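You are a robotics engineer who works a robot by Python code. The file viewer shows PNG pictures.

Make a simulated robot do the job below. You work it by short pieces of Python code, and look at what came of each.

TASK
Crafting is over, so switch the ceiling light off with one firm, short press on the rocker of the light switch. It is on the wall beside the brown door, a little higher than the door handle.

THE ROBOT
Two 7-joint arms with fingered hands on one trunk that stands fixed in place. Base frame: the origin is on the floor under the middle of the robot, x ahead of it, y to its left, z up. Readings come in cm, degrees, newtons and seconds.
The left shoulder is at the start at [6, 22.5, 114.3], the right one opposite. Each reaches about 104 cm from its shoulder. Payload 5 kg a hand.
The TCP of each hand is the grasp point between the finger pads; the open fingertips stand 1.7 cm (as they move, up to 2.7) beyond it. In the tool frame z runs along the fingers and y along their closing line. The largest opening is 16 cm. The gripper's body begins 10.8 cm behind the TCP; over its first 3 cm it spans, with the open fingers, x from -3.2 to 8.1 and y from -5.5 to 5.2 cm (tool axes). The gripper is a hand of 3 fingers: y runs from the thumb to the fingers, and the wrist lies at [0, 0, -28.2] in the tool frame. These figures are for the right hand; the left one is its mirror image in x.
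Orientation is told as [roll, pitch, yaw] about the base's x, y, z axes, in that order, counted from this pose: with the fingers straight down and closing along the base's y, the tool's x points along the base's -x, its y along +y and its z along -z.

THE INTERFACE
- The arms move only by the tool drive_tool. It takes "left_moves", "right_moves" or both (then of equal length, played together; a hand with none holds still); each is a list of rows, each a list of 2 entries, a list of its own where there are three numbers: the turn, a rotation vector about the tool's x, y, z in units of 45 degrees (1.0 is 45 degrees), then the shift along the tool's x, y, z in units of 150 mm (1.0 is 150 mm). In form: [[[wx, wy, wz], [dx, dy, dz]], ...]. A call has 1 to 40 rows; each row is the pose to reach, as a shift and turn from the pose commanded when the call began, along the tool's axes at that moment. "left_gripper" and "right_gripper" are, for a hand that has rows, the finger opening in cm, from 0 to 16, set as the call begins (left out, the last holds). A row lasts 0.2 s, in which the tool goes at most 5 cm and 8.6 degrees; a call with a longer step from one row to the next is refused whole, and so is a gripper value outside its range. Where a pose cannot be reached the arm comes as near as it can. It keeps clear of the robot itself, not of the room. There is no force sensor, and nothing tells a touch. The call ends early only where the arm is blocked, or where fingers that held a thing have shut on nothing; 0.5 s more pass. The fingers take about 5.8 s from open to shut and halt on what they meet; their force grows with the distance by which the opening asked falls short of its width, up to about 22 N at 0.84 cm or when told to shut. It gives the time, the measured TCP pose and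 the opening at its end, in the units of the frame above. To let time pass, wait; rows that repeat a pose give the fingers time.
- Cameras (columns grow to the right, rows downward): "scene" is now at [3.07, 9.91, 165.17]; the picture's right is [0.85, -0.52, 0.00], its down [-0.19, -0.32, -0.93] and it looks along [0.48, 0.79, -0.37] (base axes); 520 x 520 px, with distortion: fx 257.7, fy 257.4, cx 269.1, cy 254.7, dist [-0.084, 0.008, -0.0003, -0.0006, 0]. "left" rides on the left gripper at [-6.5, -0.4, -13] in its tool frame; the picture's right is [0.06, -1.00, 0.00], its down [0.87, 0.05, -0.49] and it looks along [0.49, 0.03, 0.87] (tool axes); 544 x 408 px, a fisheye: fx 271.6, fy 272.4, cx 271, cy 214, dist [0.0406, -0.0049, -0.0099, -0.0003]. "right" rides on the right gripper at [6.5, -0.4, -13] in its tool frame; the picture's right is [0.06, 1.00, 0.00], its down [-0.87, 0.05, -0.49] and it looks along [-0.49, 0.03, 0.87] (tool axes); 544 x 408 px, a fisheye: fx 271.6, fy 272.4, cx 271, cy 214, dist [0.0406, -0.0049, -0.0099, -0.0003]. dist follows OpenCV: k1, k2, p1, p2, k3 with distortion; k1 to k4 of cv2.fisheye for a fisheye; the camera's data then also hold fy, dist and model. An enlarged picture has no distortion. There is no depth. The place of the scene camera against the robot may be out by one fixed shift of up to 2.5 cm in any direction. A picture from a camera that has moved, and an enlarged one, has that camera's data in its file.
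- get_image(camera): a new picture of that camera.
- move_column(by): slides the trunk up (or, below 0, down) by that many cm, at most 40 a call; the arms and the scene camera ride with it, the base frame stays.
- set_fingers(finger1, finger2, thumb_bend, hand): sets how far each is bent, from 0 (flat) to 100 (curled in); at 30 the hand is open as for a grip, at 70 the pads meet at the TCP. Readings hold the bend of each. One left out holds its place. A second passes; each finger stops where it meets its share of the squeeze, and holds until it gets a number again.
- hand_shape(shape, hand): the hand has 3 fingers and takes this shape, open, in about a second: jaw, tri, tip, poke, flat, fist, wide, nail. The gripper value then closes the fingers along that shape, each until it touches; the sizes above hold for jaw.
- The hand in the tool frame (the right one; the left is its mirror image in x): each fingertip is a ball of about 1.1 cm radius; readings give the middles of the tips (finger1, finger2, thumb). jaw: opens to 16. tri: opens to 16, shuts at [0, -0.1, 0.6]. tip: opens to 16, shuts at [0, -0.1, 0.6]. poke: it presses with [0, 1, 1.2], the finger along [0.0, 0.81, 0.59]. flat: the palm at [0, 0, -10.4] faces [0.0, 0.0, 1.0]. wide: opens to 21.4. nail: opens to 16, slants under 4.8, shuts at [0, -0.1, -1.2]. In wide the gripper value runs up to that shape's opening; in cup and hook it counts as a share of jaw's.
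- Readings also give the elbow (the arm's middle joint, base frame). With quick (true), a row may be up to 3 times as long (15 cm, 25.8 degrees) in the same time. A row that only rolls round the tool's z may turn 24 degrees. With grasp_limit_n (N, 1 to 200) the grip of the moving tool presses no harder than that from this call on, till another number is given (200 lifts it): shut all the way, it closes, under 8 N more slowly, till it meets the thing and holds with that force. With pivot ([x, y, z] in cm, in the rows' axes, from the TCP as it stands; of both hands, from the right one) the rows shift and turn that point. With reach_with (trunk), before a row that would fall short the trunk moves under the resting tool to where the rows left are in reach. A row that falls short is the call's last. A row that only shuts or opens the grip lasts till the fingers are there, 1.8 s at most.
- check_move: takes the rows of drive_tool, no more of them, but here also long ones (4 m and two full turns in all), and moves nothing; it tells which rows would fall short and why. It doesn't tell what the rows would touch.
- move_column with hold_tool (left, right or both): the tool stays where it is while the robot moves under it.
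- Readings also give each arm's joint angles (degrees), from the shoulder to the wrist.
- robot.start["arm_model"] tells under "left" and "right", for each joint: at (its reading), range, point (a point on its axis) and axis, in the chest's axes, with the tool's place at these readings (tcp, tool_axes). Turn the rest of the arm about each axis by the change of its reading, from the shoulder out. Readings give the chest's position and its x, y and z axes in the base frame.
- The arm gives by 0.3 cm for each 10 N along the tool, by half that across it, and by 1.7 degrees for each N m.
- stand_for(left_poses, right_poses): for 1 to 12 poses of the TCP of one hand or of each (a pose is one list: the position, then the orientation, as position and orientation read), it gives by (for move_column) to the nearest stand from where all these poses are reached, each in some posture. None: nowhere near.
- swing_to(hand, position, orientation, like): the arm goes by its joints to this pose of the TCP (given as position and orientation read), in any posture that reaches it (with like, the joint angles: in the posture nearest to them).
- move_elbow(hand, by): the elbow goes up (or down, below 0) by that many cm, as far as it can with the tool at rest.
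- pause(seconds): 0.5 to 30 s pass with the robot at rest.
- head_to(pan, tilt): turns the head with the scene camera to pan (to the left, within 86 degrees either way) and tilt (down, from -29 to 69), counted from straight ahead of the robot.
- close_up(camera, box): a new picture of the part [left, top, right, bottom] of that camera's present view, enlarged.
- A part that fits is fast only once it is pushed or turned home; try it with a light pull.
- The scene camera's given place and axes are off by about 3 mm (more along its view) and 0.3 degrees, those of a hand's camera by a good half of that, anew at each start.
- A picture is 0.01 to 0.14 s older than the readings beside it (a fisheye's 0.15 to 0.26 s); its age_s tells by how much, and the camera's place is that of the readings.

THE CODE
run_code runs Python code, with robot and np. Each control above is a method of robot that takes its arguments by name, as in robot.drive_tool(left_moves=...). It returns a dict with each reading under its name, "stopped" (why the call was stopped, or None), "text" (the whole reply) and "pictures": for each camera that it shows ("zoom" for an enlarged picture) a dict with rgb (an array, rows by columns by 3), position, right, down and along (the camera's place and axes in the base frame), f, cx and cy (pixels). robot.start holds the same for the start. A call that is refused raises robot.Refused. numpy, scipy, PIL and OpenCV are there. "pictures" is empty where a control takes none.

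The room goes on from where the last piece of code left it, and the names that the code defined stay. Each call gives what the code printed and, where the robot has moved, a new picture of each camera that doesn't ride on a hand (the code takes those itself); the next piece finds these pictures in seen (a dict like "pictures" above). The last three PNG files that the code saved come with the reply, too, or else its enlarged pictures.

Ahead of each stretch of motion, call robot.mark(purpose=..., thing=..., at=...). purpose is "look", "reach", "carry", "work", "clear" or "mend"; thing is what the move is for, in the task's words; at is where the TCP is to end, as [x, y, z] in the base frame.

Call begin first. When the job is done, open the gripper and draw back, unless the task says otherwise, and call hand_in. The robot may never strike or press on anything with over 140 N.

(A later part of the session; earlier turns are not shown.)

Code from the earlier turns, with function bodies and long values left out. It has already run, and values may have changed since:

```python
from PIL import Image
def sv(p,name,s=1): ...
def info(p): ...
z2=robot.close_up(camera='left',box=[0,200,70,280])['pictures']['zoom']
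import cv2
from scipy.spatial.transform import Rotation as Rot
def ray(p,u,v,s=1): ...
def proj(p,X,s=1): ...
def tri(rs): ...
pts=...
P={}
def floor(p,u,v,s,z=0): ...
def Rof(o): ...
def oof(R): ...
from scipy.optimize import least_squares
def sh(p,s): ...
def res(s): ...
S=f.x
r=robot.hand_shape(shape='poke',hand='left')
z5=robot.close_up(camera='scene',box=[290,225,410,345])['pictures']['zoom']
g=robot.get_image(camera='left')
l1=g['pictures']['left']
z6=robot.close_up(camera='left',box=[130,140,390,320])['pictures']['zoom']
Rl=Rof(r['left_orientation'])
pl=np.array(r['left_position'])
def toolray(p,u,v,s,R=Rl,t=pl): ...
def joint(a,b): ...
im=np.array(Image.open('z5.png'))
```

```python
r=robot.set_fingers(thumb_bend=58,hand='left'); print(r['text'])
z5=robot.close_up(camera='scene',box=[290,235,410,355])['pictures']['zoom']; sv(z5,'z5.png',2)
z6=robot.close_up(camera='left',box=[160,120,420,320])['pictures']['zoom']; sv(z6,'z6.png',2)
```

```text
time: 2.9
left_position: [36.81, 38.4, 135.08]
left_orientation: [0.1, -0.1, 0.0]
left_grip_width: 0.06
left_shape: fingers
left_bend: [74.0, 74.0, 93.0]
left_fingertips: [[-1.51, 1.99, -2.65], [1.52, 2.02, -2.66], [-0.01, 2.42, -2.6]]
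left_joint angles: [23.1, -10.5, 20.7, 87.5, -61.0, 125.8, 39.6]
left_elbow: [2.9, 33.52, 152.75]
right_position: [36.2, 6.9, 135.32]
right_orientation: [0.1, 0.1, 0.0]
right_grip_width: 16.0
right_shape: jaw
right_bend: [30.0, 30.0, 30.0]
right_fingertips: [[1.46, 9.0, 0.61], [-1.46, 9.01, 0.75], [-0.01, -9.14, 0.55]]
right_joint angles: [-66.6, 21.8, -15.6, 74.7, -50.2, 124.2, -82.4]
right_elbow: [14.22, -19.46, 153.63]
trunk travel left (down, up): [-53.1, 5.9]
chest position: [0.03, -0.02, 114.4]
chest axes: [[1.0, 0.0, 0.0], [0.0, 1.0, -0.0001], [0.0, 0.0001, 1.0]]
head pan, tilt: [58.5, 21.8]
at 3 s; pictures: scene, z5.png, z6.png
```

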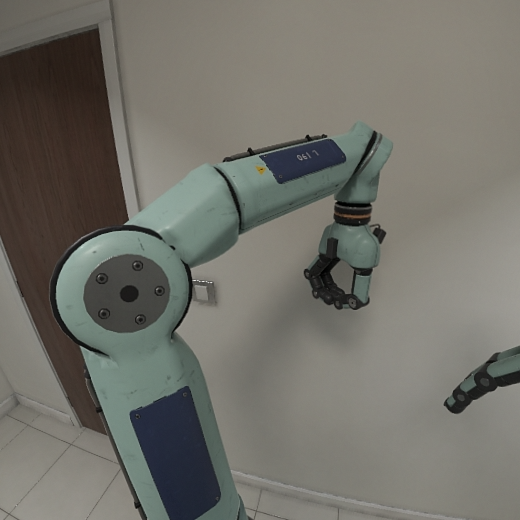

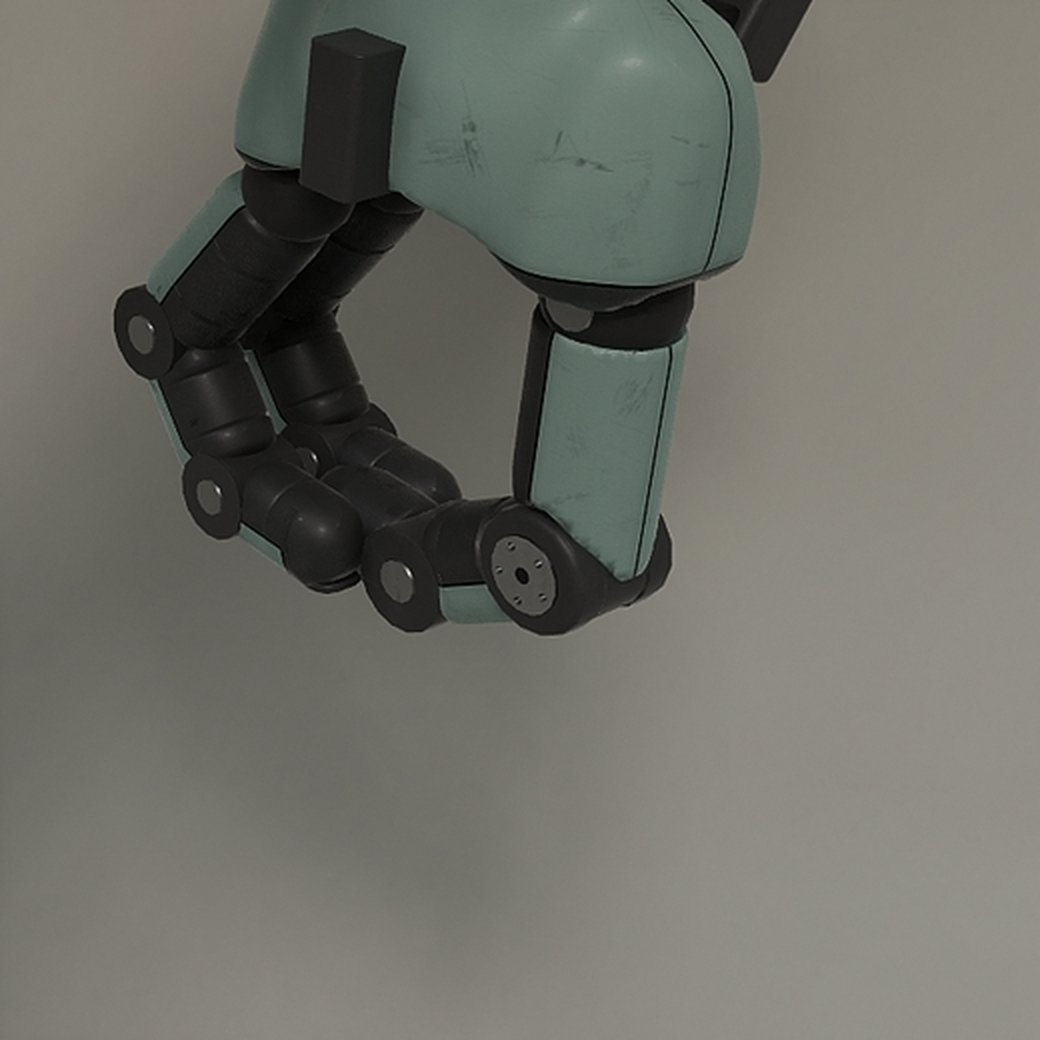

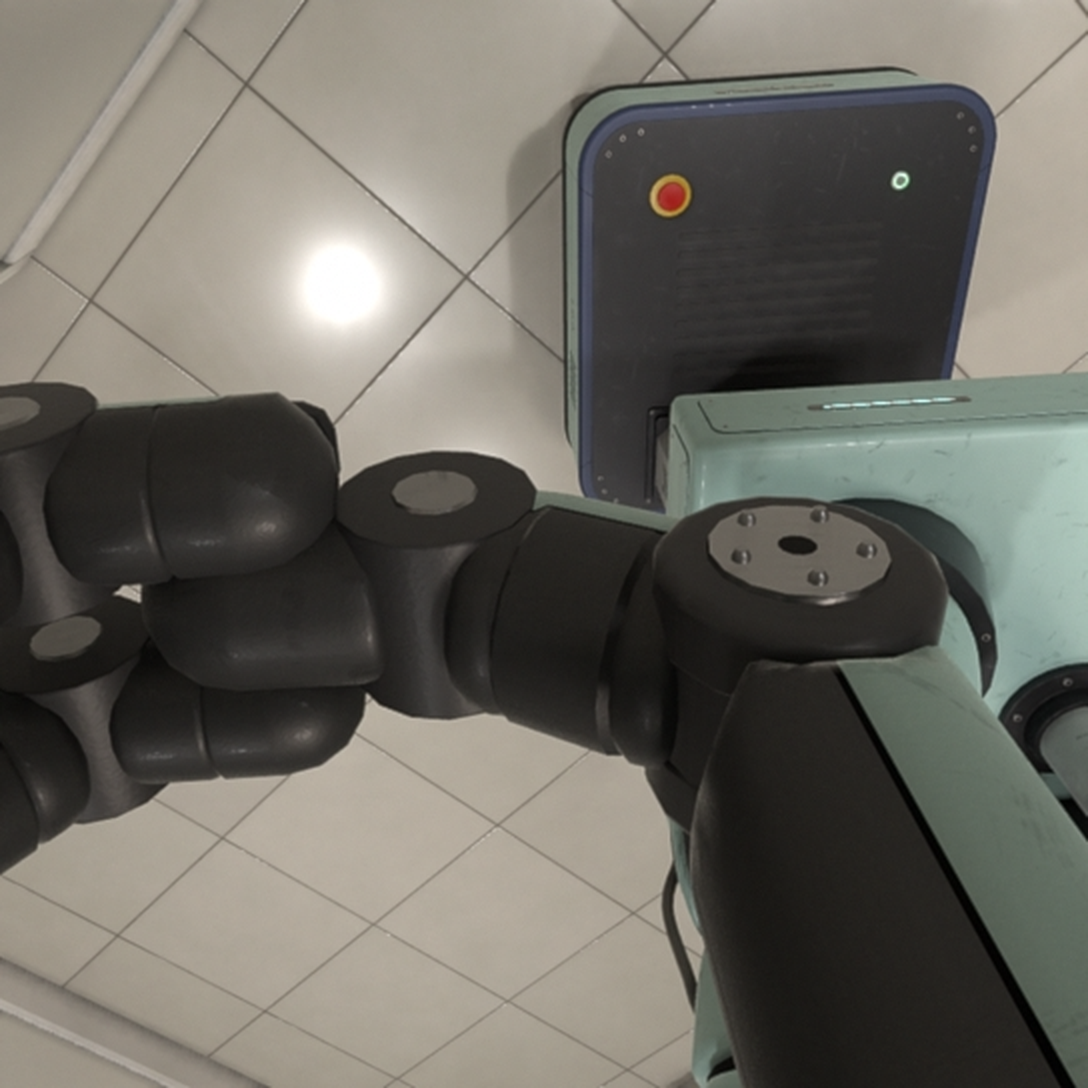

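```python
z6=robot.close_up(camera='left',box=[160,120,420,320])['pictures']['zoom']; sv(z6,'z6.png',1)
am=robot.start['arm_model']['left']; chest=np.array(r['chest position'])
def fk(q):
    T=np.eye(4); pts_=[]
    for i in range(7):
        p=np.array(am['point'][i]); a=np.array(am['axis'][i]); a=a/np.linalg.norm(a)
        pts_.append(T[:3,:3]@p+T[:3,3]+chest)
        Rr=Rot.from_rotvec(a*np.radians(q[i]-am['at'][i])).as_matrix()
        M=np.eye(4);M[:3,:3]=Rr;M[:3,3]=p-Rr@p; T=T@M
    return T[:3,:3]@np.array(am['tcp'])+T[:3,3]+chest, T[:3,:3]@np.array(am['tool_axes']).T, pts_
lo,hi=np.array(am['range']).T
def ik(p,R,q0):
    def f(q):
        a,B,_=fk(q); return np.r_[a-p,30*Rot.from_matrix(B@R.T).as_rotvec(),0.003*(q-q0)]
    s=least_squares(f,np.clip(q0,lo+.1,hi-.1),bounds=(lo,hi)); return s.x,np.linalg.norm(s.fun[:6])
an=np.radians(45.3); n=np.array([np.cos(an),np.sin(an),0]); up=np.array([0,0,1.]); lat=np.cross(up,n)
def Rtool(pitchdown,yawoff=0):
    a=np.radians(pitchdown); nn=Rot.from_euler('z',yawoff,degrees=True).apply(n)
    z=nn*np.cos(a)-up*np.sin(a); y=nn*np.sin(a)+up*np.cos(a); return np.c_[np.cross(y,z),y,z]
tgt=(P['TR']+P['TL'])/2*0.8+(P['BR']+P['BL'])/2*0.2; print(tgt)
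def rows(p0,Rc,poses):
    return [[(Rot.from_matrix(Rc.T@R).as_rotvec()/np.radians(45)).tolist(),(Rc.T@(p-p0)/15).tolist()] for p,R in poses]
def path(p0,Ra,p1,Rb,N,ctrl=None):
    rv=Rot.from_matrix(Ra.T@Rb).as_rotvec(); out=[]
    for i in range(1,N+1):
        t=i/N; s=0.5*t+0.5*(3*t*t-2*t**3)
        c=(p0+p1)/2 if ctrl is None else ctrl
        out.append(((1-s)**2*p0+2*s*(1-s)*c+s*s*p1,Ra@Rot.from_rotvec(rv*s).as_matrix()))
    return out
tip=np.array([0,-3.5,1.4])
for pd in (0,15,25,35):
    Rb=Rtool(pd); p1=tgt-n*7-Rb@tip
    ps=path(pl,Rl,p1,Rb,16)+[(p1+n*d,Rb) for d in (3,6.5)]
    q=np.array(r['left_joint angles'])
    print('pitch',pd,p1,oof(Rb))
    for i,(p,R) in enumerate(ps):
        q,e=ik(p,R,q)
        if i%4==3 or i==17: print('  ',q.round(0),round(e,2),'elbow',fk(q)[2][3].round(0),'wrist',fk(q)[2][5].round(0))
    print(robot.check_move(left_moves=rows(pl,Rl,ps))['text'])
```

```text
[ 23.219  86.12  121.512]
pitch 0 [ 17.311  80.149 125.012] [ 90.    0.  -44.7]
   [ 22. -23.  13. 103. -61. 102.  40.] 0.0 elbow [ -5.  31. 152.] wrist [ 29.  39. 160.]
   [ 17. -40.  -5. 126. -72.  62.  46.] 0.0 elbow [-16.  28. 148.] wrist [ 16.  42. 150.]
   [   2.  -56.  -39.  137. -121.   31.   68.] 0.0 elbow [-26.  32. 137.] wrist [  5.  51. 136.]
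   [ -15.  -77.  -57.  128. -146.   18.   60.] 0.0 elbow [-30.  39. 120.] wrist [ -3.  60. 125.]
   [ -26.  -75.  -59.  122. -150.   22.   59.] 0.0 elbow [-27.  45. 119.] wrist [  2.  65. 125.]
every row is in reach
left fingertips at the last pose, as now bent (base frame): [[21.0, 81.8, 127.0], [18.9, 83.9, 127.0], [20.0, 82.9, 127.4]]
pitch 15 [ 17.981  80.827 125.255] [ 75.    0.  -44.7]
   [ 22. -21.  12. 100. -60. 104.  36.] 0.0 elbow [ -4.  31. 153.] wrist [ 30.  40. 160.]
   [ 17. -36.  -6. 118. -65.  69.  34.] 0.0 elbow [-14.  29. 149.] wrist [ 18.  45. 152.]
   [  9. -47. -34. 127. -80.  30.  35.] 0.0 elbow [-21.  31. 143.] wrist [  6.  53. 141.]
   [ -3. -54. -57. 122. -91.   8.  30.] 0.0 elbow [-25.  36. 136.] wrist [ -1.  61. 133.]
   [ -16.  -53.  -61.  115. -107.   15.   40.] 0.0 elbow [-23.  42. 134.] wrist [  3.  66. 133.]
every row is in reach
left fingertips at the last pose, as now bent (base frame): [[22.1, 82.9, 127.9], [20.0, 85.0, 127.9], [21.2, 84.1, 128.2]]
pitch 25 [ 18.443  81.294 125.275] [ 65.    0.  -44.7]
   [ 23. -20.  11.  99. -60. 106.  33.] 0.0 elbow [ -3.  31. 153.] wrist [ 30.  41. 160.]
   [ 18. -33.  -7. 113. -61.  73.  27.] 0.0 elbow [-12.  30. 150.] wrist [ 19.  47. 154.]
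   [  8. -43. -34. 120. -68.  40.  19.] 0.0 elbow [-19.  32. 145.] wrist [  8.  55. 144.]
   [ -7. -53. -52. 116. -73.  27.   5.] 0.0 elbow [-24.  38. 136.] wrist [  0.  63. 137.]
   [-16. -47. -59. 108. -73.  24.   8.] 0.0 elbow [-20.  42. 138.] wrist [  5.  68. 137.]
every row is in reach
left fingertips at the last pose, as now bent (base frame): [[22.9, 83.7, 128.2], [20.8, 85.8, 128.2], [22.1, 85.0, 128.6]]
pitch 35 [ 18.901  81.756 125.182] [ 55.    0.  -44.7]
   [ 24. -19.  11.  97. -59. 108.  31.] 0.0 elbow [ -2.  32. 153.] wrist [ 31.  42. 161.]
   [ 20. -29.  -8. 108. -58.  78.  20.] 0.0 elbow [ -9.  31. 151.] wrist [ 21.  49. 155.]
   [  8. -37. -34. 113. -59.  50.   7.] 0.0 elbow [-16.  33. 147.] wrist [ 10.  58. 147.]
   [ -7. -46. -52. 108. -61.  38.  -8.] 0.0 elbow [-21.  39. 140.] wrist [  3.  65. 141.]
   [-17. -40. -60. 100. -61.  37.  -7.] 0.0 elbow [-16.  43. 141.] wrist [  7.  70. 141.]
every row is in reach
left fingertips at the last pose, as now bent (base frame): [[23.8, 84.6, 128.4], [21.6, 86.7, 128.4], [22.9, 85.8, 128.6]]
at 3 s; pictures: scene, z6.png
```

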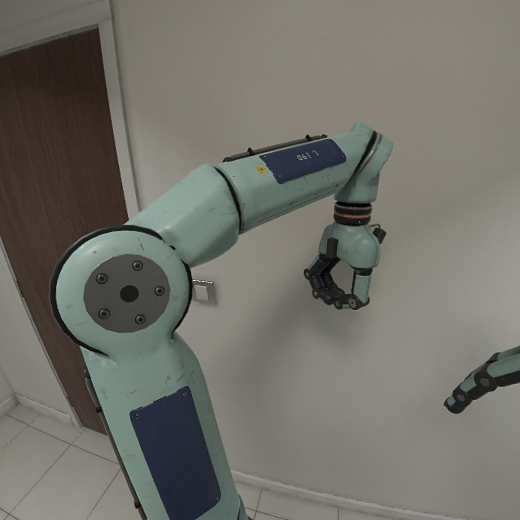

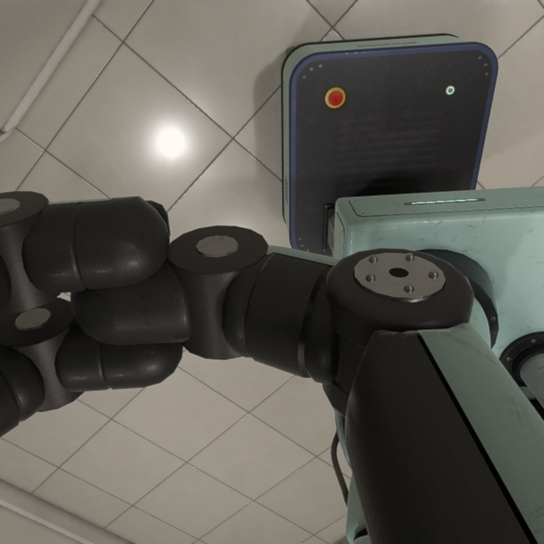

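```python
robot.mark(purpose="mend",thing="one finger out for the rocker of the light switch",at=[36.8,38.4,135.1])
r=robot.set_fingers(finger1=30,hand='left'); print(r['text'])
z5=robot.close_up(camera='scene',box=[285,225,405,345])['pictures']['zoom']; sv(z5,'z5.png',2)
z6=robot.close_up(camera='left',box=[40,110,400,330])['pictures']['zoom']; sv(z6,'z6.png',2)
```

```text
time: 4.1
left_position: [36.81, 38.4, 135.08]
left_orientation: [0.1, -0.1, 0.0]
left_grip_width: 0.06
left_shape: fingers
left_bend: [74.0, 74.0, 91.0]
left_fingertips: [[-1.56, 1.83, -2.2], [1.52, 1.77, -2.45], [0.0, 2.08, -2.33]]
left_joint angles: [23.1, -10.5, 20.7, 87.5, -61.0, 125.8, 39.6]
left_elbow: [2.9, 33.52, 152.75]
right_position: [36.2, 6.9, 135.32]
right_orientation: [0.1, 0.1, 0.0]
right_grip_width: 16.0
right_shape: jaw
right_bend: [30.0, 30.0, 30.0]
right_fingertips: [[1.46, 9.0, 0.61], [-1.46, 9.01, 0.75], [-0.01, -9.14, 0.55]]
right_joint angles: [-66.6, 21.8, -15.6, 74.7, -50.2, 124.2, -82.4]
right_elbow: [14.22, -19.46, 153.63]
trunk travel left (down, up): [-53.1, 5.9]
chest position: [0.03, -0.02, 114.4]
chest axes: [[1.0, 0.0, 0.0], [0.0, 1.0, -0.0001], [0.0, 0.0001, 1.0]]
head pan, tilt: [58.5, 21.8]
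at 4 s; pictures: scene, z5.png, z6.png
```

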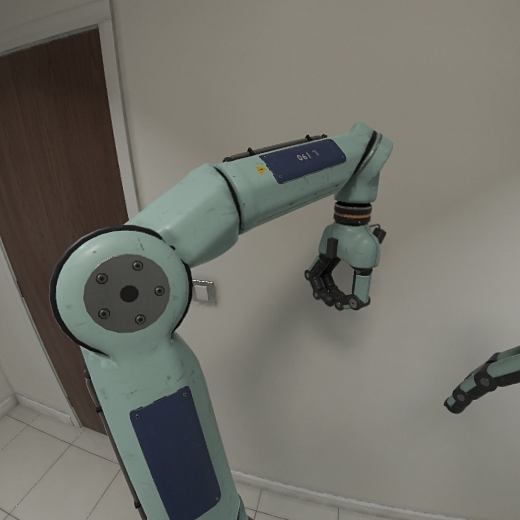

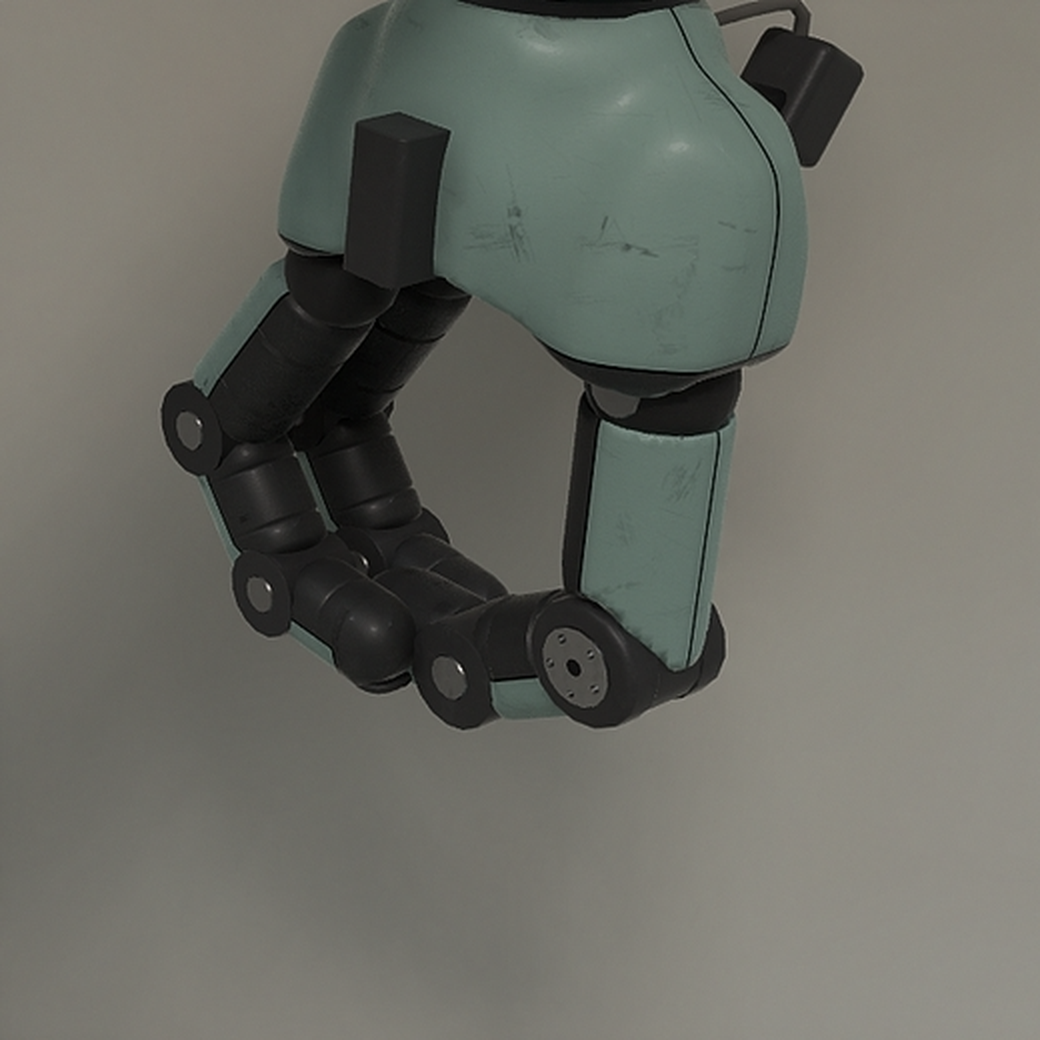

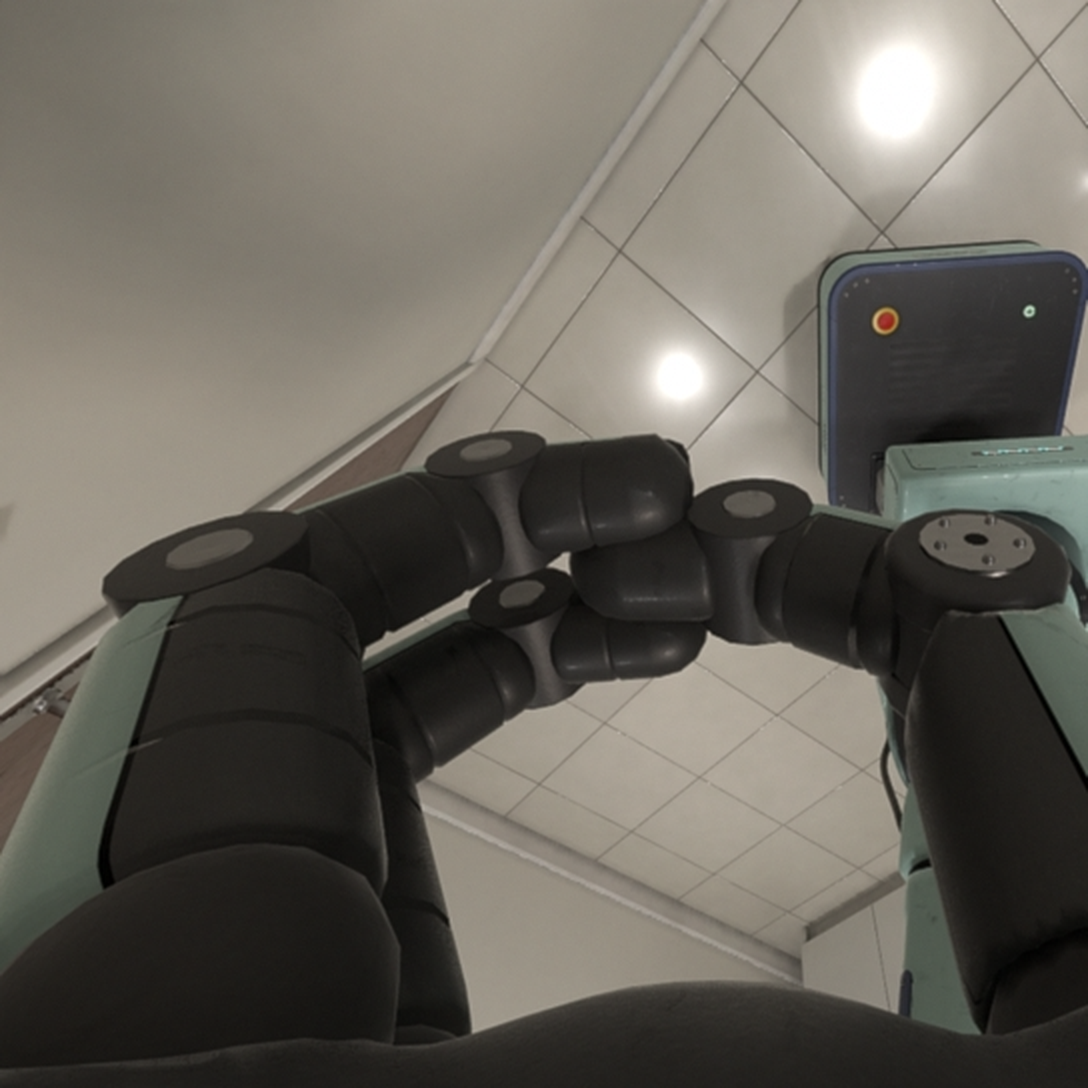

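```python
robot.mark(purpose="mend",thing="free the wedged fingers of the left hand",at=[36.8,38.4,135.1])
r=robot.hand_shape(shape='jaw',hand='left'); print(r['text'])
z6=robot.close_up(camera='left',box=[20,110,520,400])['pictures']['zoom']; sv(z6,'z6.png',1.5)
```

```text
time: 5.0
left_position: [36.81, 38.4, 135.08]
left_orientation: [0.1, -0.1, 0.0]
left_grip_width: 15.93
left_shape: jaw
left_bend: [31.0, 32.0, 30.0]
left_fingertips: [[-1.54, 8.82, 0.82], [1.54, 8.69, 0.77], [0.0, -9.0, 0.62]]
left_joint angles: [23.1, -10.5, 20.7, 87.5, -61.0, 125.8, 39.5]
left_elbow: [2.9, 33.52, 152.75]
right_position: [36.2, 6.9, 135.32]
right_orientation: [0.1, 0.1, 0.0]
right_grip_width: 16.0
right_shape: jaw
right_bend: [30.0, 30.0, 30.0]
right_fingertips: [[1.46, 9.0, 0.61], [-1.46, 9.01, 0.75], [-0.01, -9.14, 0.55]]
right_joint angles: [-66.6, 21.8, -15.6, 74.7, -50.2, 124.2, -82.4]
right_elbow: [14.22, -19.46, 153.63]
trunk travel left (down, up): [-53.1, 5.9]
chest position: [0.03, -0.02, 114.4]
chest axes: [[1.0, 0.0, 0.0], [0.0, 1.0, -0.0001], [0.0, 0.0001, 1.0]]
head pan, tilt: [58.5, 21.8]
at 5 s; pictures: scene, z6.png
```

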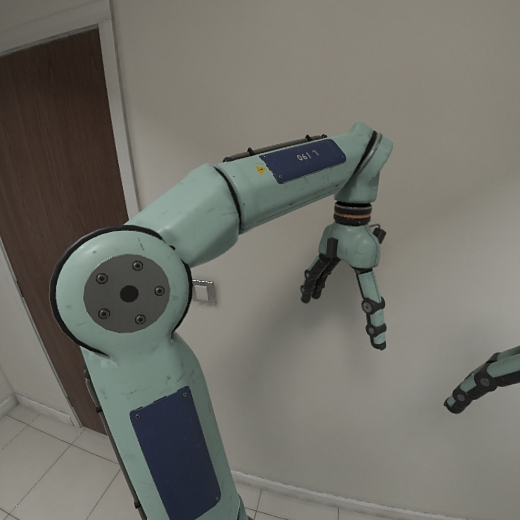

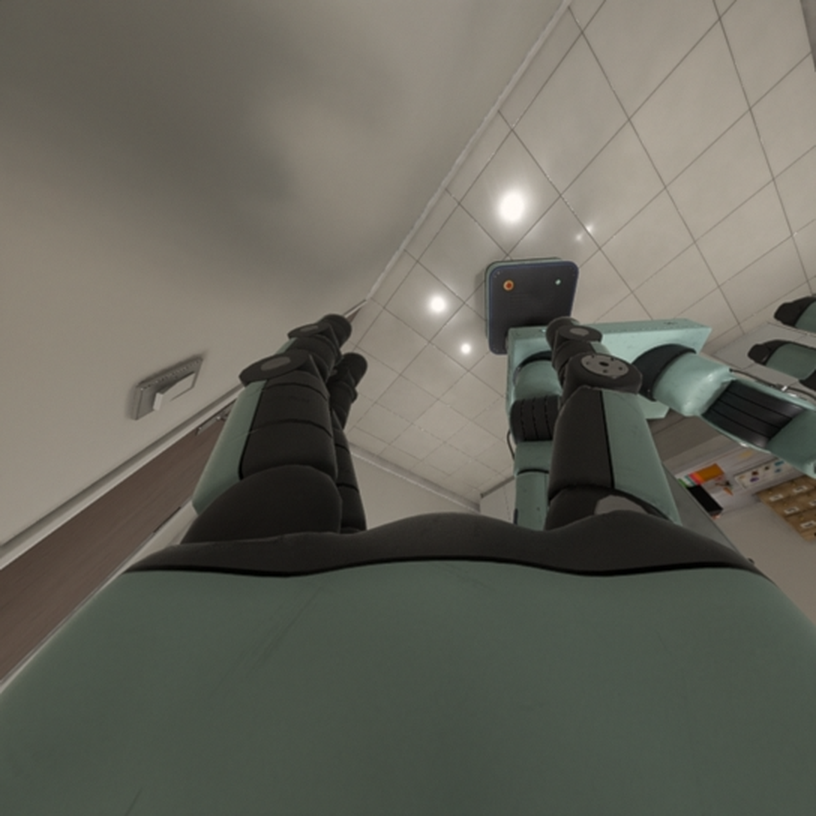

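```python
tip=np.array([-1.52,9.08,0.6])
pl=np.array([36.8,38.4,135.15]); Rl=Rof([0,0,0])
for pd in (20,25,30,35):
    Rb=Rtool(pd); p1=tgt-n*(1.1+5)-Rb@tip
    ps=path(pl,Rl,p1,Rb,16,ctrl=(pl+p1)/2-n*4)+[(p1+n*d,Rb) for d in (3,6)]
    q=np.array(r['left_joint angles'])
    print('pitch',pd,p1,oof(Rb), 'tip gap',np.round([(tgt-(p+R@tip))@n for p,R in ps],1))
    for i,(p,R) in enumerate(ps):
        q,e=ik(p,R,q)
        if i%4==3 or i==17: print('  ',q.round(0),round(e,2),'elbow',fk(q)[2][3].round(0),'wrist',fk(q)[2][5].round(0))
    print(robot.check_move(left_moves=rows(pl,Rl,ps))['text'])
```

```text
pitch 20 [ 15.267  80.245 113.184] [ 70.    0.  -44.7] tip gap [16.4 15.9 15.3 14.6 13.9 13.1 12.3 11.5 10.7  9.9  9.1  8.4  7.7  7.1
  6.5  6.1  3.1  0.1]
   [ 22. -24.  11. 106. -58. 101.  38.] 0.0 elbow [ -6.  31. 152.] wrist [ 28.  40. 158.]
   [ 17. -40. -10. 128. -65.  64.  37.] 0.0 elbow [-16.  28. 148.] wrist [ 16.  44. 147.]
   [ 11. -48. -45. 136. -92.  22.  45.] 0.0 elbow [-22.  30. 142.] wrist [  4.  53. 133.]
   [  -8.  -63.  -69.  127. -119.   11.   44.] 0.0 elbow [-28.  37. 130.] wrist [ -3.  61. 123.]
   [ -19.  -63.  -70.  121. -123.   17.   45.] 0.0 elbow [-26.  43. 128.] wrist [  1.  66. 123.]
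every row is in reach
left fingertips at the last pose, as now bent (base frame): [[23.2, 86.1, 121.2], [21.0, 88.2, 121.1], [17.7, 82.7, 104.5]]
pitch 25 [ 14.766  79.739 113.536] [ 65.    0.  -44.7] tip gap [16.5 16.  15.4 14.8 14.  13.3 12.5 11.7 10.8 10.   9.2  8.5  7.8  7.1
  6.5  6.1  3.1  0.1]
   [ 22. -23.  10. 105. -58. 102.  36.] 0.0 elbow [ -5.  31. 152.] wrist [ 28.  40. 158.]
   [ 17. -39. -10. 126. -63.  67.  34.] 0.0 elbow [-15.  28. 148.] wrist [ 16.  45. 148.]
   [ 10. -48. -43. 134. -81.  29.  32.] 0.0 elbow [-22.  30. 142.] wrist [  4.  53. 135.]
   [ -5. -58. -67. 126. -90.  11.  20.] 0.0 elbow [-27.  36. 134.] wrist [ -3.  62. 125.]
   [ -15.  -56.  -70.  119. -103.   15.   31.] 0.0 elbow [-24.  42. 132.] wrist [  1.  66. 125.]
every row is in reach
left fingertips at the last pose, as now bent (base frame): [[23.2, 86.1, 121.2], [21.0, 88.1, 121.1], [16.7, 81.7, 105.1]]
pitch 30 [ 14.289  79.257 113.948] [ 60.    0.  -44.7] tip gap [16.5 16.  15.5 14.9 14.2 13.4 12.6 11.8 11.  10.1  9.3  8.5  7.8  7.1
  6.6  6.1  3.1  0.1]
   [ 22. -23.  10. 104. -57. 103.  35.] 0.0 elbow [ -5.  31. 152.] wrist [ 29.  40. 158.]
   [ 17. -38. -10. 124. -62.  70.  30.] 0.0 elbow [-15.  29. 148.] wrist [ 16.  45. 149.]
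   [  9. -48. -41. 131. -75.  36.  23.] 0.0 elbow [-22.  31. 142.] wrist [  5.  54. 137.]
   [ -6. -59. -62. 124. -82.  23.   7.] 0.0 elbow [-27.  36. 133.] wrist [ -3.  62. 128.]
   [-14. -53. -68. 117. -85.  20.  14.] 0.0 elbow [-23.  41. 135.] wrist [  1.  66. 128.]
every row is in reach
left fingertips at the last pose, as now bent (base frame): [[23.2, 86.1, 121.2], [20.9, 88.1, 121.1], [15.7, 80.7, 105.8]]
pitch 35 [ 13.839  78.802 114.418] [ 55.    0.  -44.7] tip gap [16.5 16.1 15.6 15.  14.3 13.5 12.8 11.9 11.1 10.3  9.4  8.6  7.9  7.2
  6.6  6.1  3.1  0.1]
   [ 22. -23.  10. 104. -57. 105.  34.] 0.0 elbow [ -5.  31. 152.] wrist [ 29.  41. 159.]
   [ 18. -37. -10. 122. -60.  73.  27.] 0.0 elbow [-14.  29. 149.] wrist [ 17.  46. 150.]
   [  8. -47. -39. 128. -70.  43.  16.] 0.0 elbow [-21.  31. 143.] wrist [  5.  55. 139.]
   [ -5. -58. -59. 121. -76.  31.  -0.] 0.0 elbow [-26.  36. 134.] wrist [ -2.  62. 131.]
   [-14. -52. -65. 115. -78.  28.   5.] 0.0 elbow [-23.  41. 135.] wrist [  2.  67. 131.]
every row is in reach
left fingertips at the last pose, as now bent (base frame): [[23.1, 86.1, 121.2], [20.9, 88.1, 121.1], [14.8, 79.8, 106.7]]
at 5 s; pictures: scene
```

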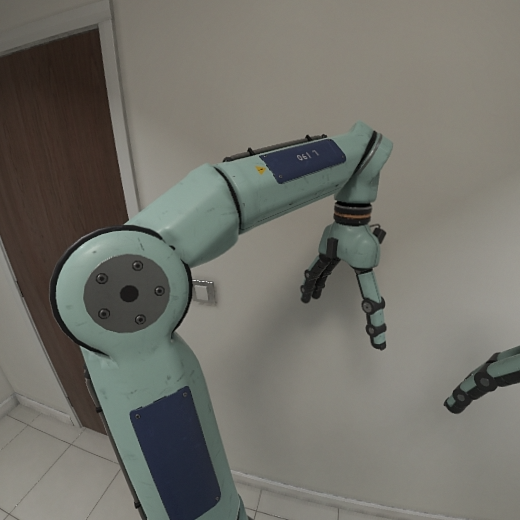

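```python
Rb=Rtool(28); p1=tgt-n*(1.1+5)-Rb@tip
robot.mark(purpose="reach",thing="rocker of the light switch",at=p1.round(1).tolist())
r=robot.set_fingers(finger2=72,hand='left'); print(r['left_bend'],r['left_fingertips'])
ps=path(pl,Rl,p1,Rb,15,ctrl=(pl+p1)/2-n*4)
r=robot.drive_tool(left_moves=rows(pl,Rl,ps)); print(r['text']); print(p1,oof(Rb))
l2=robot.get_image(camera='left')['pictures']['left']; sv(l2,'l2.png',1.5)
c=proj(l2,tgt); print(c)
z7=robot.close_up(camera='left',box=[int(c[0]-70),int(c[1]-80),int(c[0]+90),int(c[1]+80)])['pictures']['zoom']; sv(z7,'z7.png',2)
s2=robot.get_image(camera='scene')['pictures']['scene']; c=proj(sh(s2,S),tgt); print(c)
z8=robot.close_up(camera='scene',box=[int(c[0]-40),int(c[1]-25),int(c[0]+25),int(c[1]+40)])['pictures']['zoom']; sv(z8,'z8.png',2)
```

```text
[30.0, 53.0, 31.0] [[-1.43, 9.01, 0.69], [1.53, 4.07, 1.45], [0.06, -9.26, 0.49]]
time: 9.9
left_position: [14.54, 79.51, 113.77]
left_orientation: [61.7, -0.3, -44.7]
left_grip_width: 16.8
left_shape: fingers
left_bend: [30.0, 72.0, 32.0]
left_fingertips: [[-1.43, 9.01, 0.69], [1.54, 0.62, 0.34], [0.06, -9.26, 0.49]]
left_joint angles: [-4.2, -56.7, -64.7, 124.3, -79.6, 16.0, 9.2]
left_elbow: [-26.29, 36.01, 134.36]
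right_position: [36.2, 6.89, 135.31]
right_orientation: [0.1, 0.1, 0.0]
right_grip_width: 16.0
right_shape: jaw
right_bend: [30.0, 30.0, 30.0]
right_fingertips: [[1.46, 9.0, 0.61], [-1.46, 9.01, 0.75], [-0.01, -9.14, 0.55]]
right_joint angles: [-66.5, 21.8, -15.6, 74.7, -50.2, 124.2, -82.4]
right_elbow: [14.22, -19.46, 153.63]
left joints allow a turn about the tool's z of: [180.0, -310.0]
trunk travel left (down, up): [-53.1, 5.9]
chest position: [0.02, -0.03, 114.39]
chest axes: [[1.0, -0.0001, 0.0001], [0.0001, 1.0, 0.0], [-0.0001, 0.0, 1.0]]
head pan, tilt: [58.5, 21.8]
[ 14.477  79.447 113.776] [ 62.    0.  -44.7]
[120.176 157.545]
[200.73  288.776]
at 10 s; pictures: scene, l2.png, z7.png, z8.png
```

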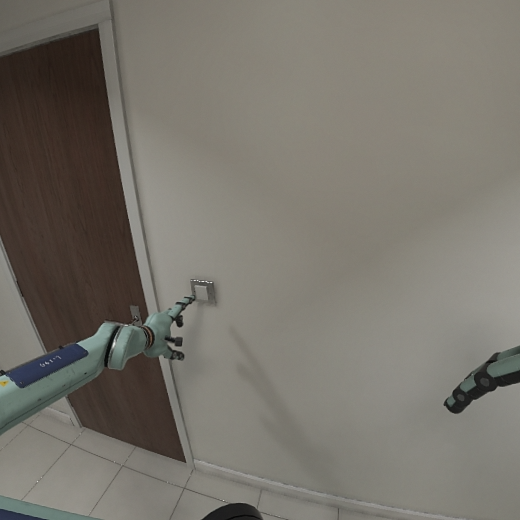

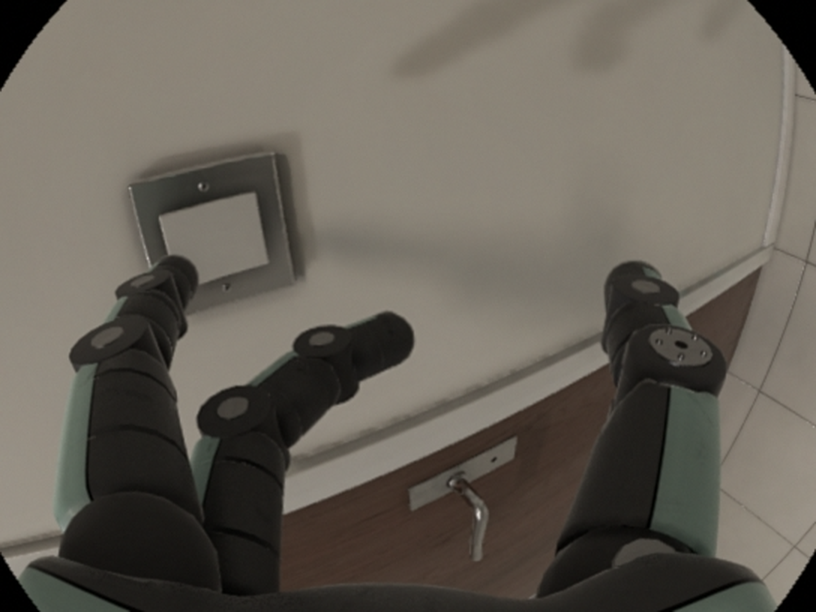

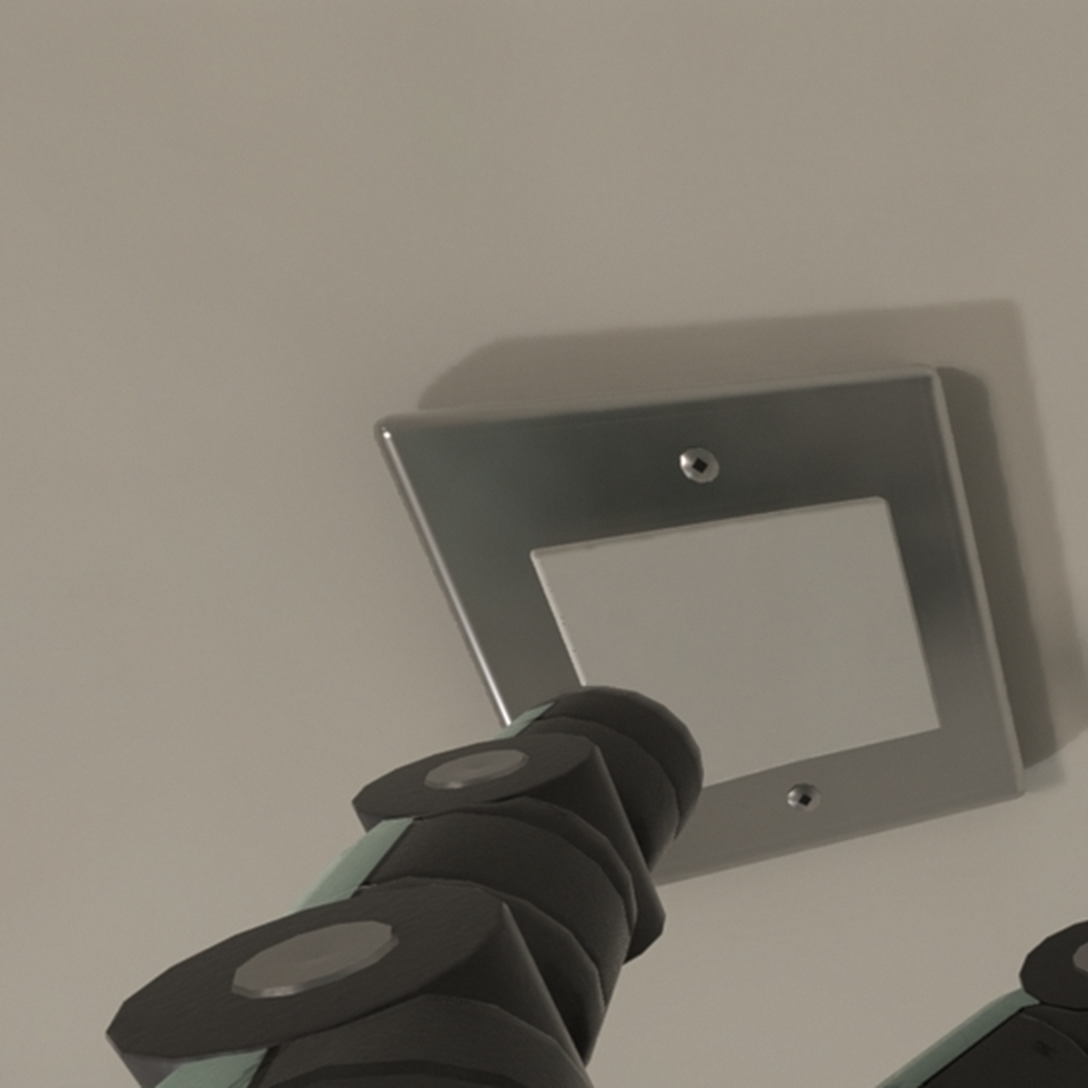

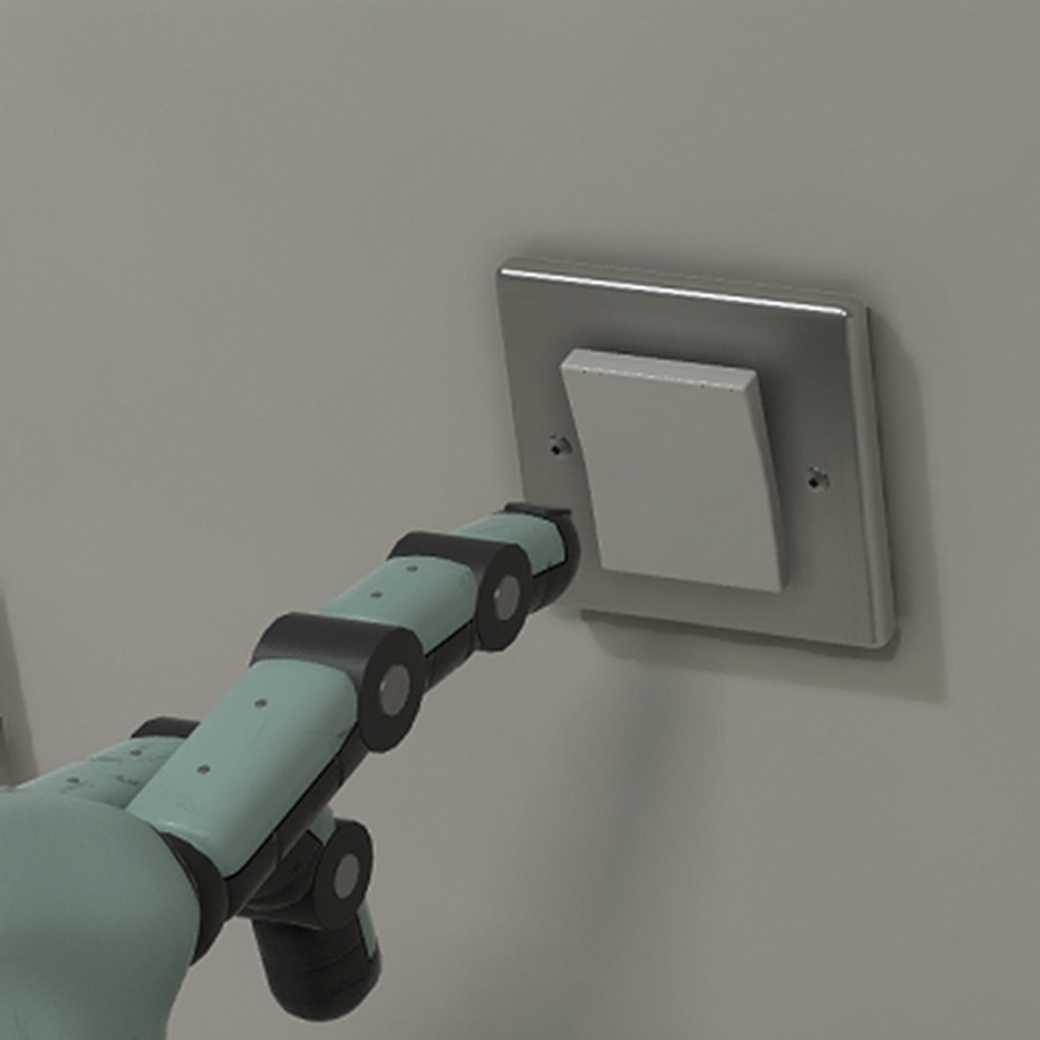

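```python
o7={'TR':(531,553),'BR':(884,499),'BL':(939,728),'scrR':(700,466),'scrL':(805,800)}
o8={'TR':(747,391),'TL':(561,367),'BR':(781,591),'BL':(602,568),'scrR':(814,483),'scrL':(556,449)}
Rn=Rof(r['left_orientation']); pn=np.array(r['left_position']); tipn=np.array(r['left_fingertips'][0]); T=pn+Rn@tipn
F=np.array([n,lat,up])
print('tip',T,F@T,'in z8',proj(sh(z8,S),T,2),'in z7',proj(z7,T,2))
print(info(z7))
for k in o7:
    a=ray(z7,*o7[k],2); c=ray(sh(z8,S),*o8[k],2)
    X,e=tri([a,c]); print(k,'near+scene',F@X,np.round(e,2))
    if k in pts:
        b=ray(z2,*pts[k][1],2)
        X,e=tri([a,b]); print(k,'near+first',F@X,np.round(e,2))
for k in P: print(k,F@P[k])
for nm,z,zz in(('z7',z7,z7),('z8',z8,sh(z8,S))):
    im=np.array(Image.open(nm+'.png'))
    d=T-np.array(zz['position']); d/=np.linalg.norm(d); a=np.cross(d,up); a/=np.linalg.norm(a); b=np.cross(d,a)
    for th in np.linspace(0,6.28,40):
        uv=proj(zz,T+1.1*(a*np.cos(th)+b*np.sin(th)),2); cv2.circle(im,tuple(int(x) for x in uv),2,(255,0,0),-1)
    uv=proj(zz,tgt,2); cv2.circle(im,tuple(int(x) for x in uv),4,(0,0,255),-1)
    Image.fromarray(im).save(nm+'m.png')
```

```text
tip [ 18.96   82.    121.383] [ 71.622  44.202 121.383] in z8 [515.652 554.166] in z7 [633.379 743.833]
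{'position': [10.86, 66.74, 119.68], 'right': [-0.3737, -0.2942, -0.8796], 'down': [-0.9055, 0.3215, 0.2772], 'along': [0.2012, 0.9, -0.3866], 'f': 591.1, 'cx': 678.8, 'cy': 450.3, 'age_s': 0.194}
TR near+scene [ 77.711  42.432 122.201] [0.38 0.38]
TR near+first [ 77.829  42.784 122.392] [0.01 0.01]
BR near+scene [ 78.594  42.54  116.761] [0.36 0.36]
BR near+first [ 78.501  42.811 116.948] [0.03 0.03]
BL near+scene [ 78.235  46.713 116.886] [0.38 0.38]
BL near+first [ 78.458  47.136 116.982] [0.03 0.03]
scrR near+scene [ 78.79   41.625 119.494] [0.38 0.38]
scrR near+first [ 78.728  41.934 119.686] [0.02 0.02]
scrL near+scene [ 78.478  47.629 119.589] [0.35 0.35]
TR [ 77.397  41.908 122.597]
TL [ 77.438  46.228 122.575]
BR [ 78.09   41.981 117.183]
BL [ 78.028  46.195 117.246]
scrR [ 78.261  41.016 119.957]
TRb [ 78.022  41.979 122.688]
TLb [ 78.04   46.193 122.682]
at 10 s; pictures: z7m.png, z8m.png
```

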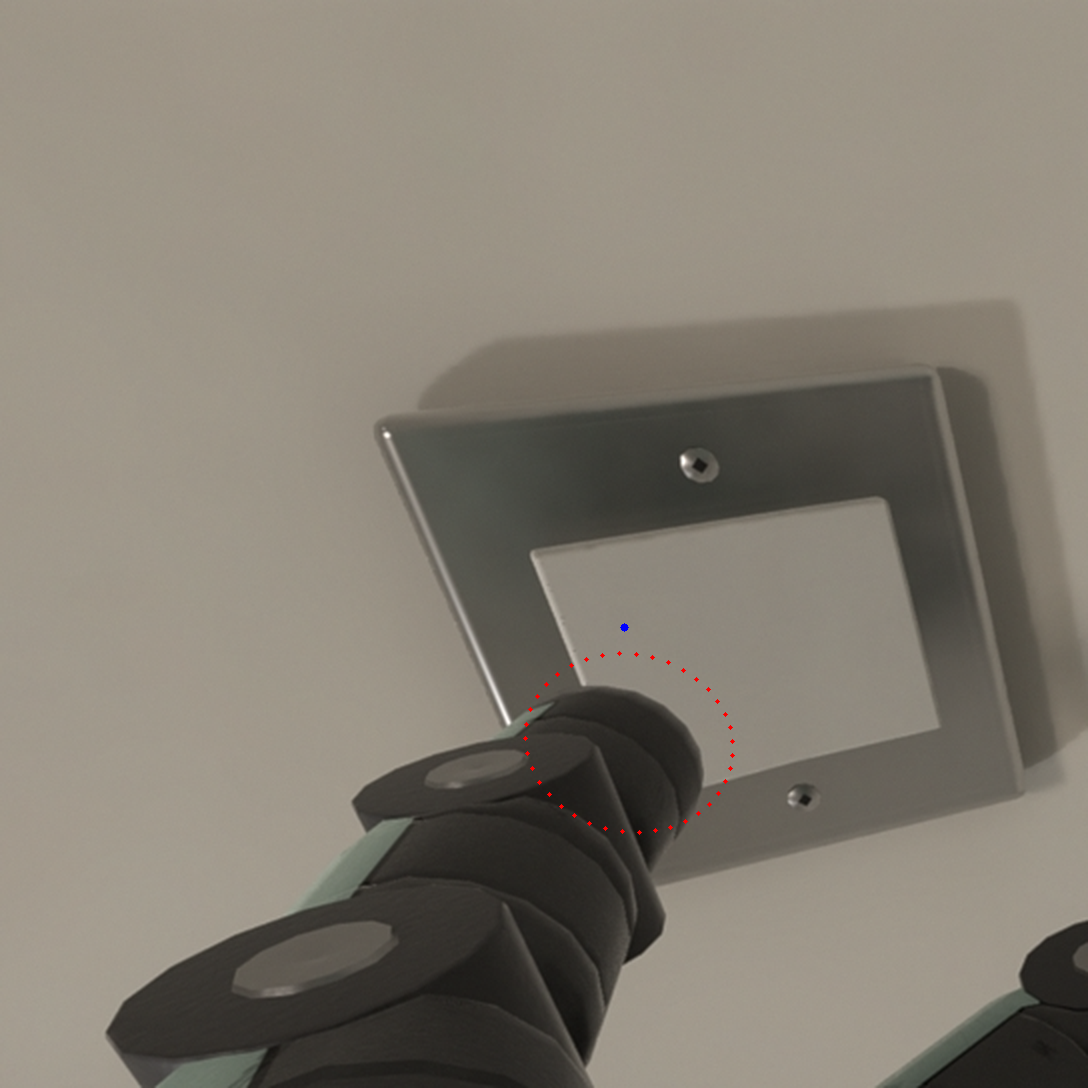

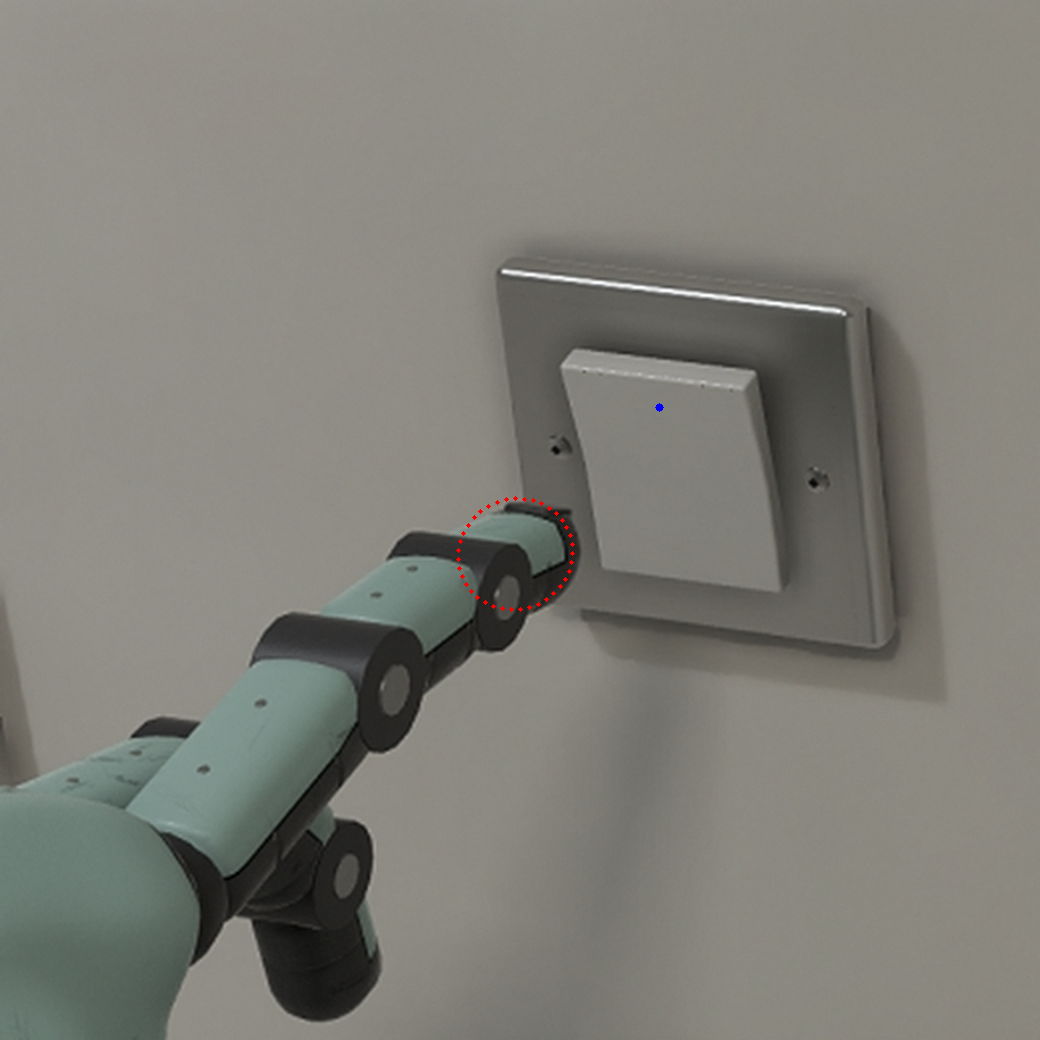

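```python
before=np.array(s2['rgb']).mean()
off=lat*0.45-up*0.25
ds=[1.6,3.3,4.6,5.4,6.15,6.15,4.8,2.8]
ws=[0.4,0.8,1,1,1,1,1,1]
ps=[(p1+n*d+off*w,Rb) for d,w in zip(ds,ws)]
robot.mark(purpose="work",thing="rocker of the light switch",at=ps[4][0].round(1).tolist())
r=robot.drive_tool(left_moves=rows(p1,Rb,ps)); print(r['stopped']); print(r['text'])
p2=ps[-1][0]
s3=robot.get_image(camera='scene')['pictures']['scene']; print(before,np.array(s3['rgb']).mean())
z9=robot.close_up(camera='scene',box=[160,263,225,328])['pictures']['zoom']; sv(z9,'z9.png',2)
l3=robot.get_image(camera='left')['pictures']['left']; sv(l3,'l3.png',1.5)
r3=robot.get_image(camera='right')['pictures']['right']; sv(r3,'r3.png',1.5)
```

```text
None
time: 12.1
left_position: [16.22, 81.87, 113.48]
left_orientation: [62.2, 0.0, -44.6]
left_grip_width: 16.84
left_shape: fingers
left_bend: [30.0, 72.0, 32.0]
left_fingertips: [[-1.43, 9.01, 0.69], [1.54, 0.62, 0.34], [0.06, -9.26, 0.49]]
left_joint angles: [-7.8, -53.1, -68.0, 121.3, -81.5, 12.9, 13.5]
left_elbow: [-24.75, 38.4, 135.29]
right_position: [36.24, 6.96, 135.29]
right_orientation: [0.1, 0.1, 0.0]
right_grip_width: 16.0
right_shape: jaw
right_bend: [30.0, 30.0, 30.0]
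right_fingertips: [[1.46, 9.0, 0.61], [-1.46, 9.01, 0.75], [-0.01, -9.14, 0.55]]
right_joint angles: [-66.6, 21.9, -15.6, 74.5, -50.3, 124.5, -82.6]
right_elbow: [14.23, -19.13, 153.29]
left joints allow a turn about the tool's z of: [180.0, -310.0]
trunk travel left (down, up): [-53.1, 5.9]
chest position: [0.1, -0.02, 114.27]
chest axes: [[1.0, -0.0001, -0.0003], [0.0001, 1.0, -0.0004], [0.0003, 0.0004, 1.0]]
head pan, tilt: [58.5, 21.8]
113.86092455621302 1.2277021696252466
at 12 s; pictures: scene, z9.png, l3.png, r3.png
```

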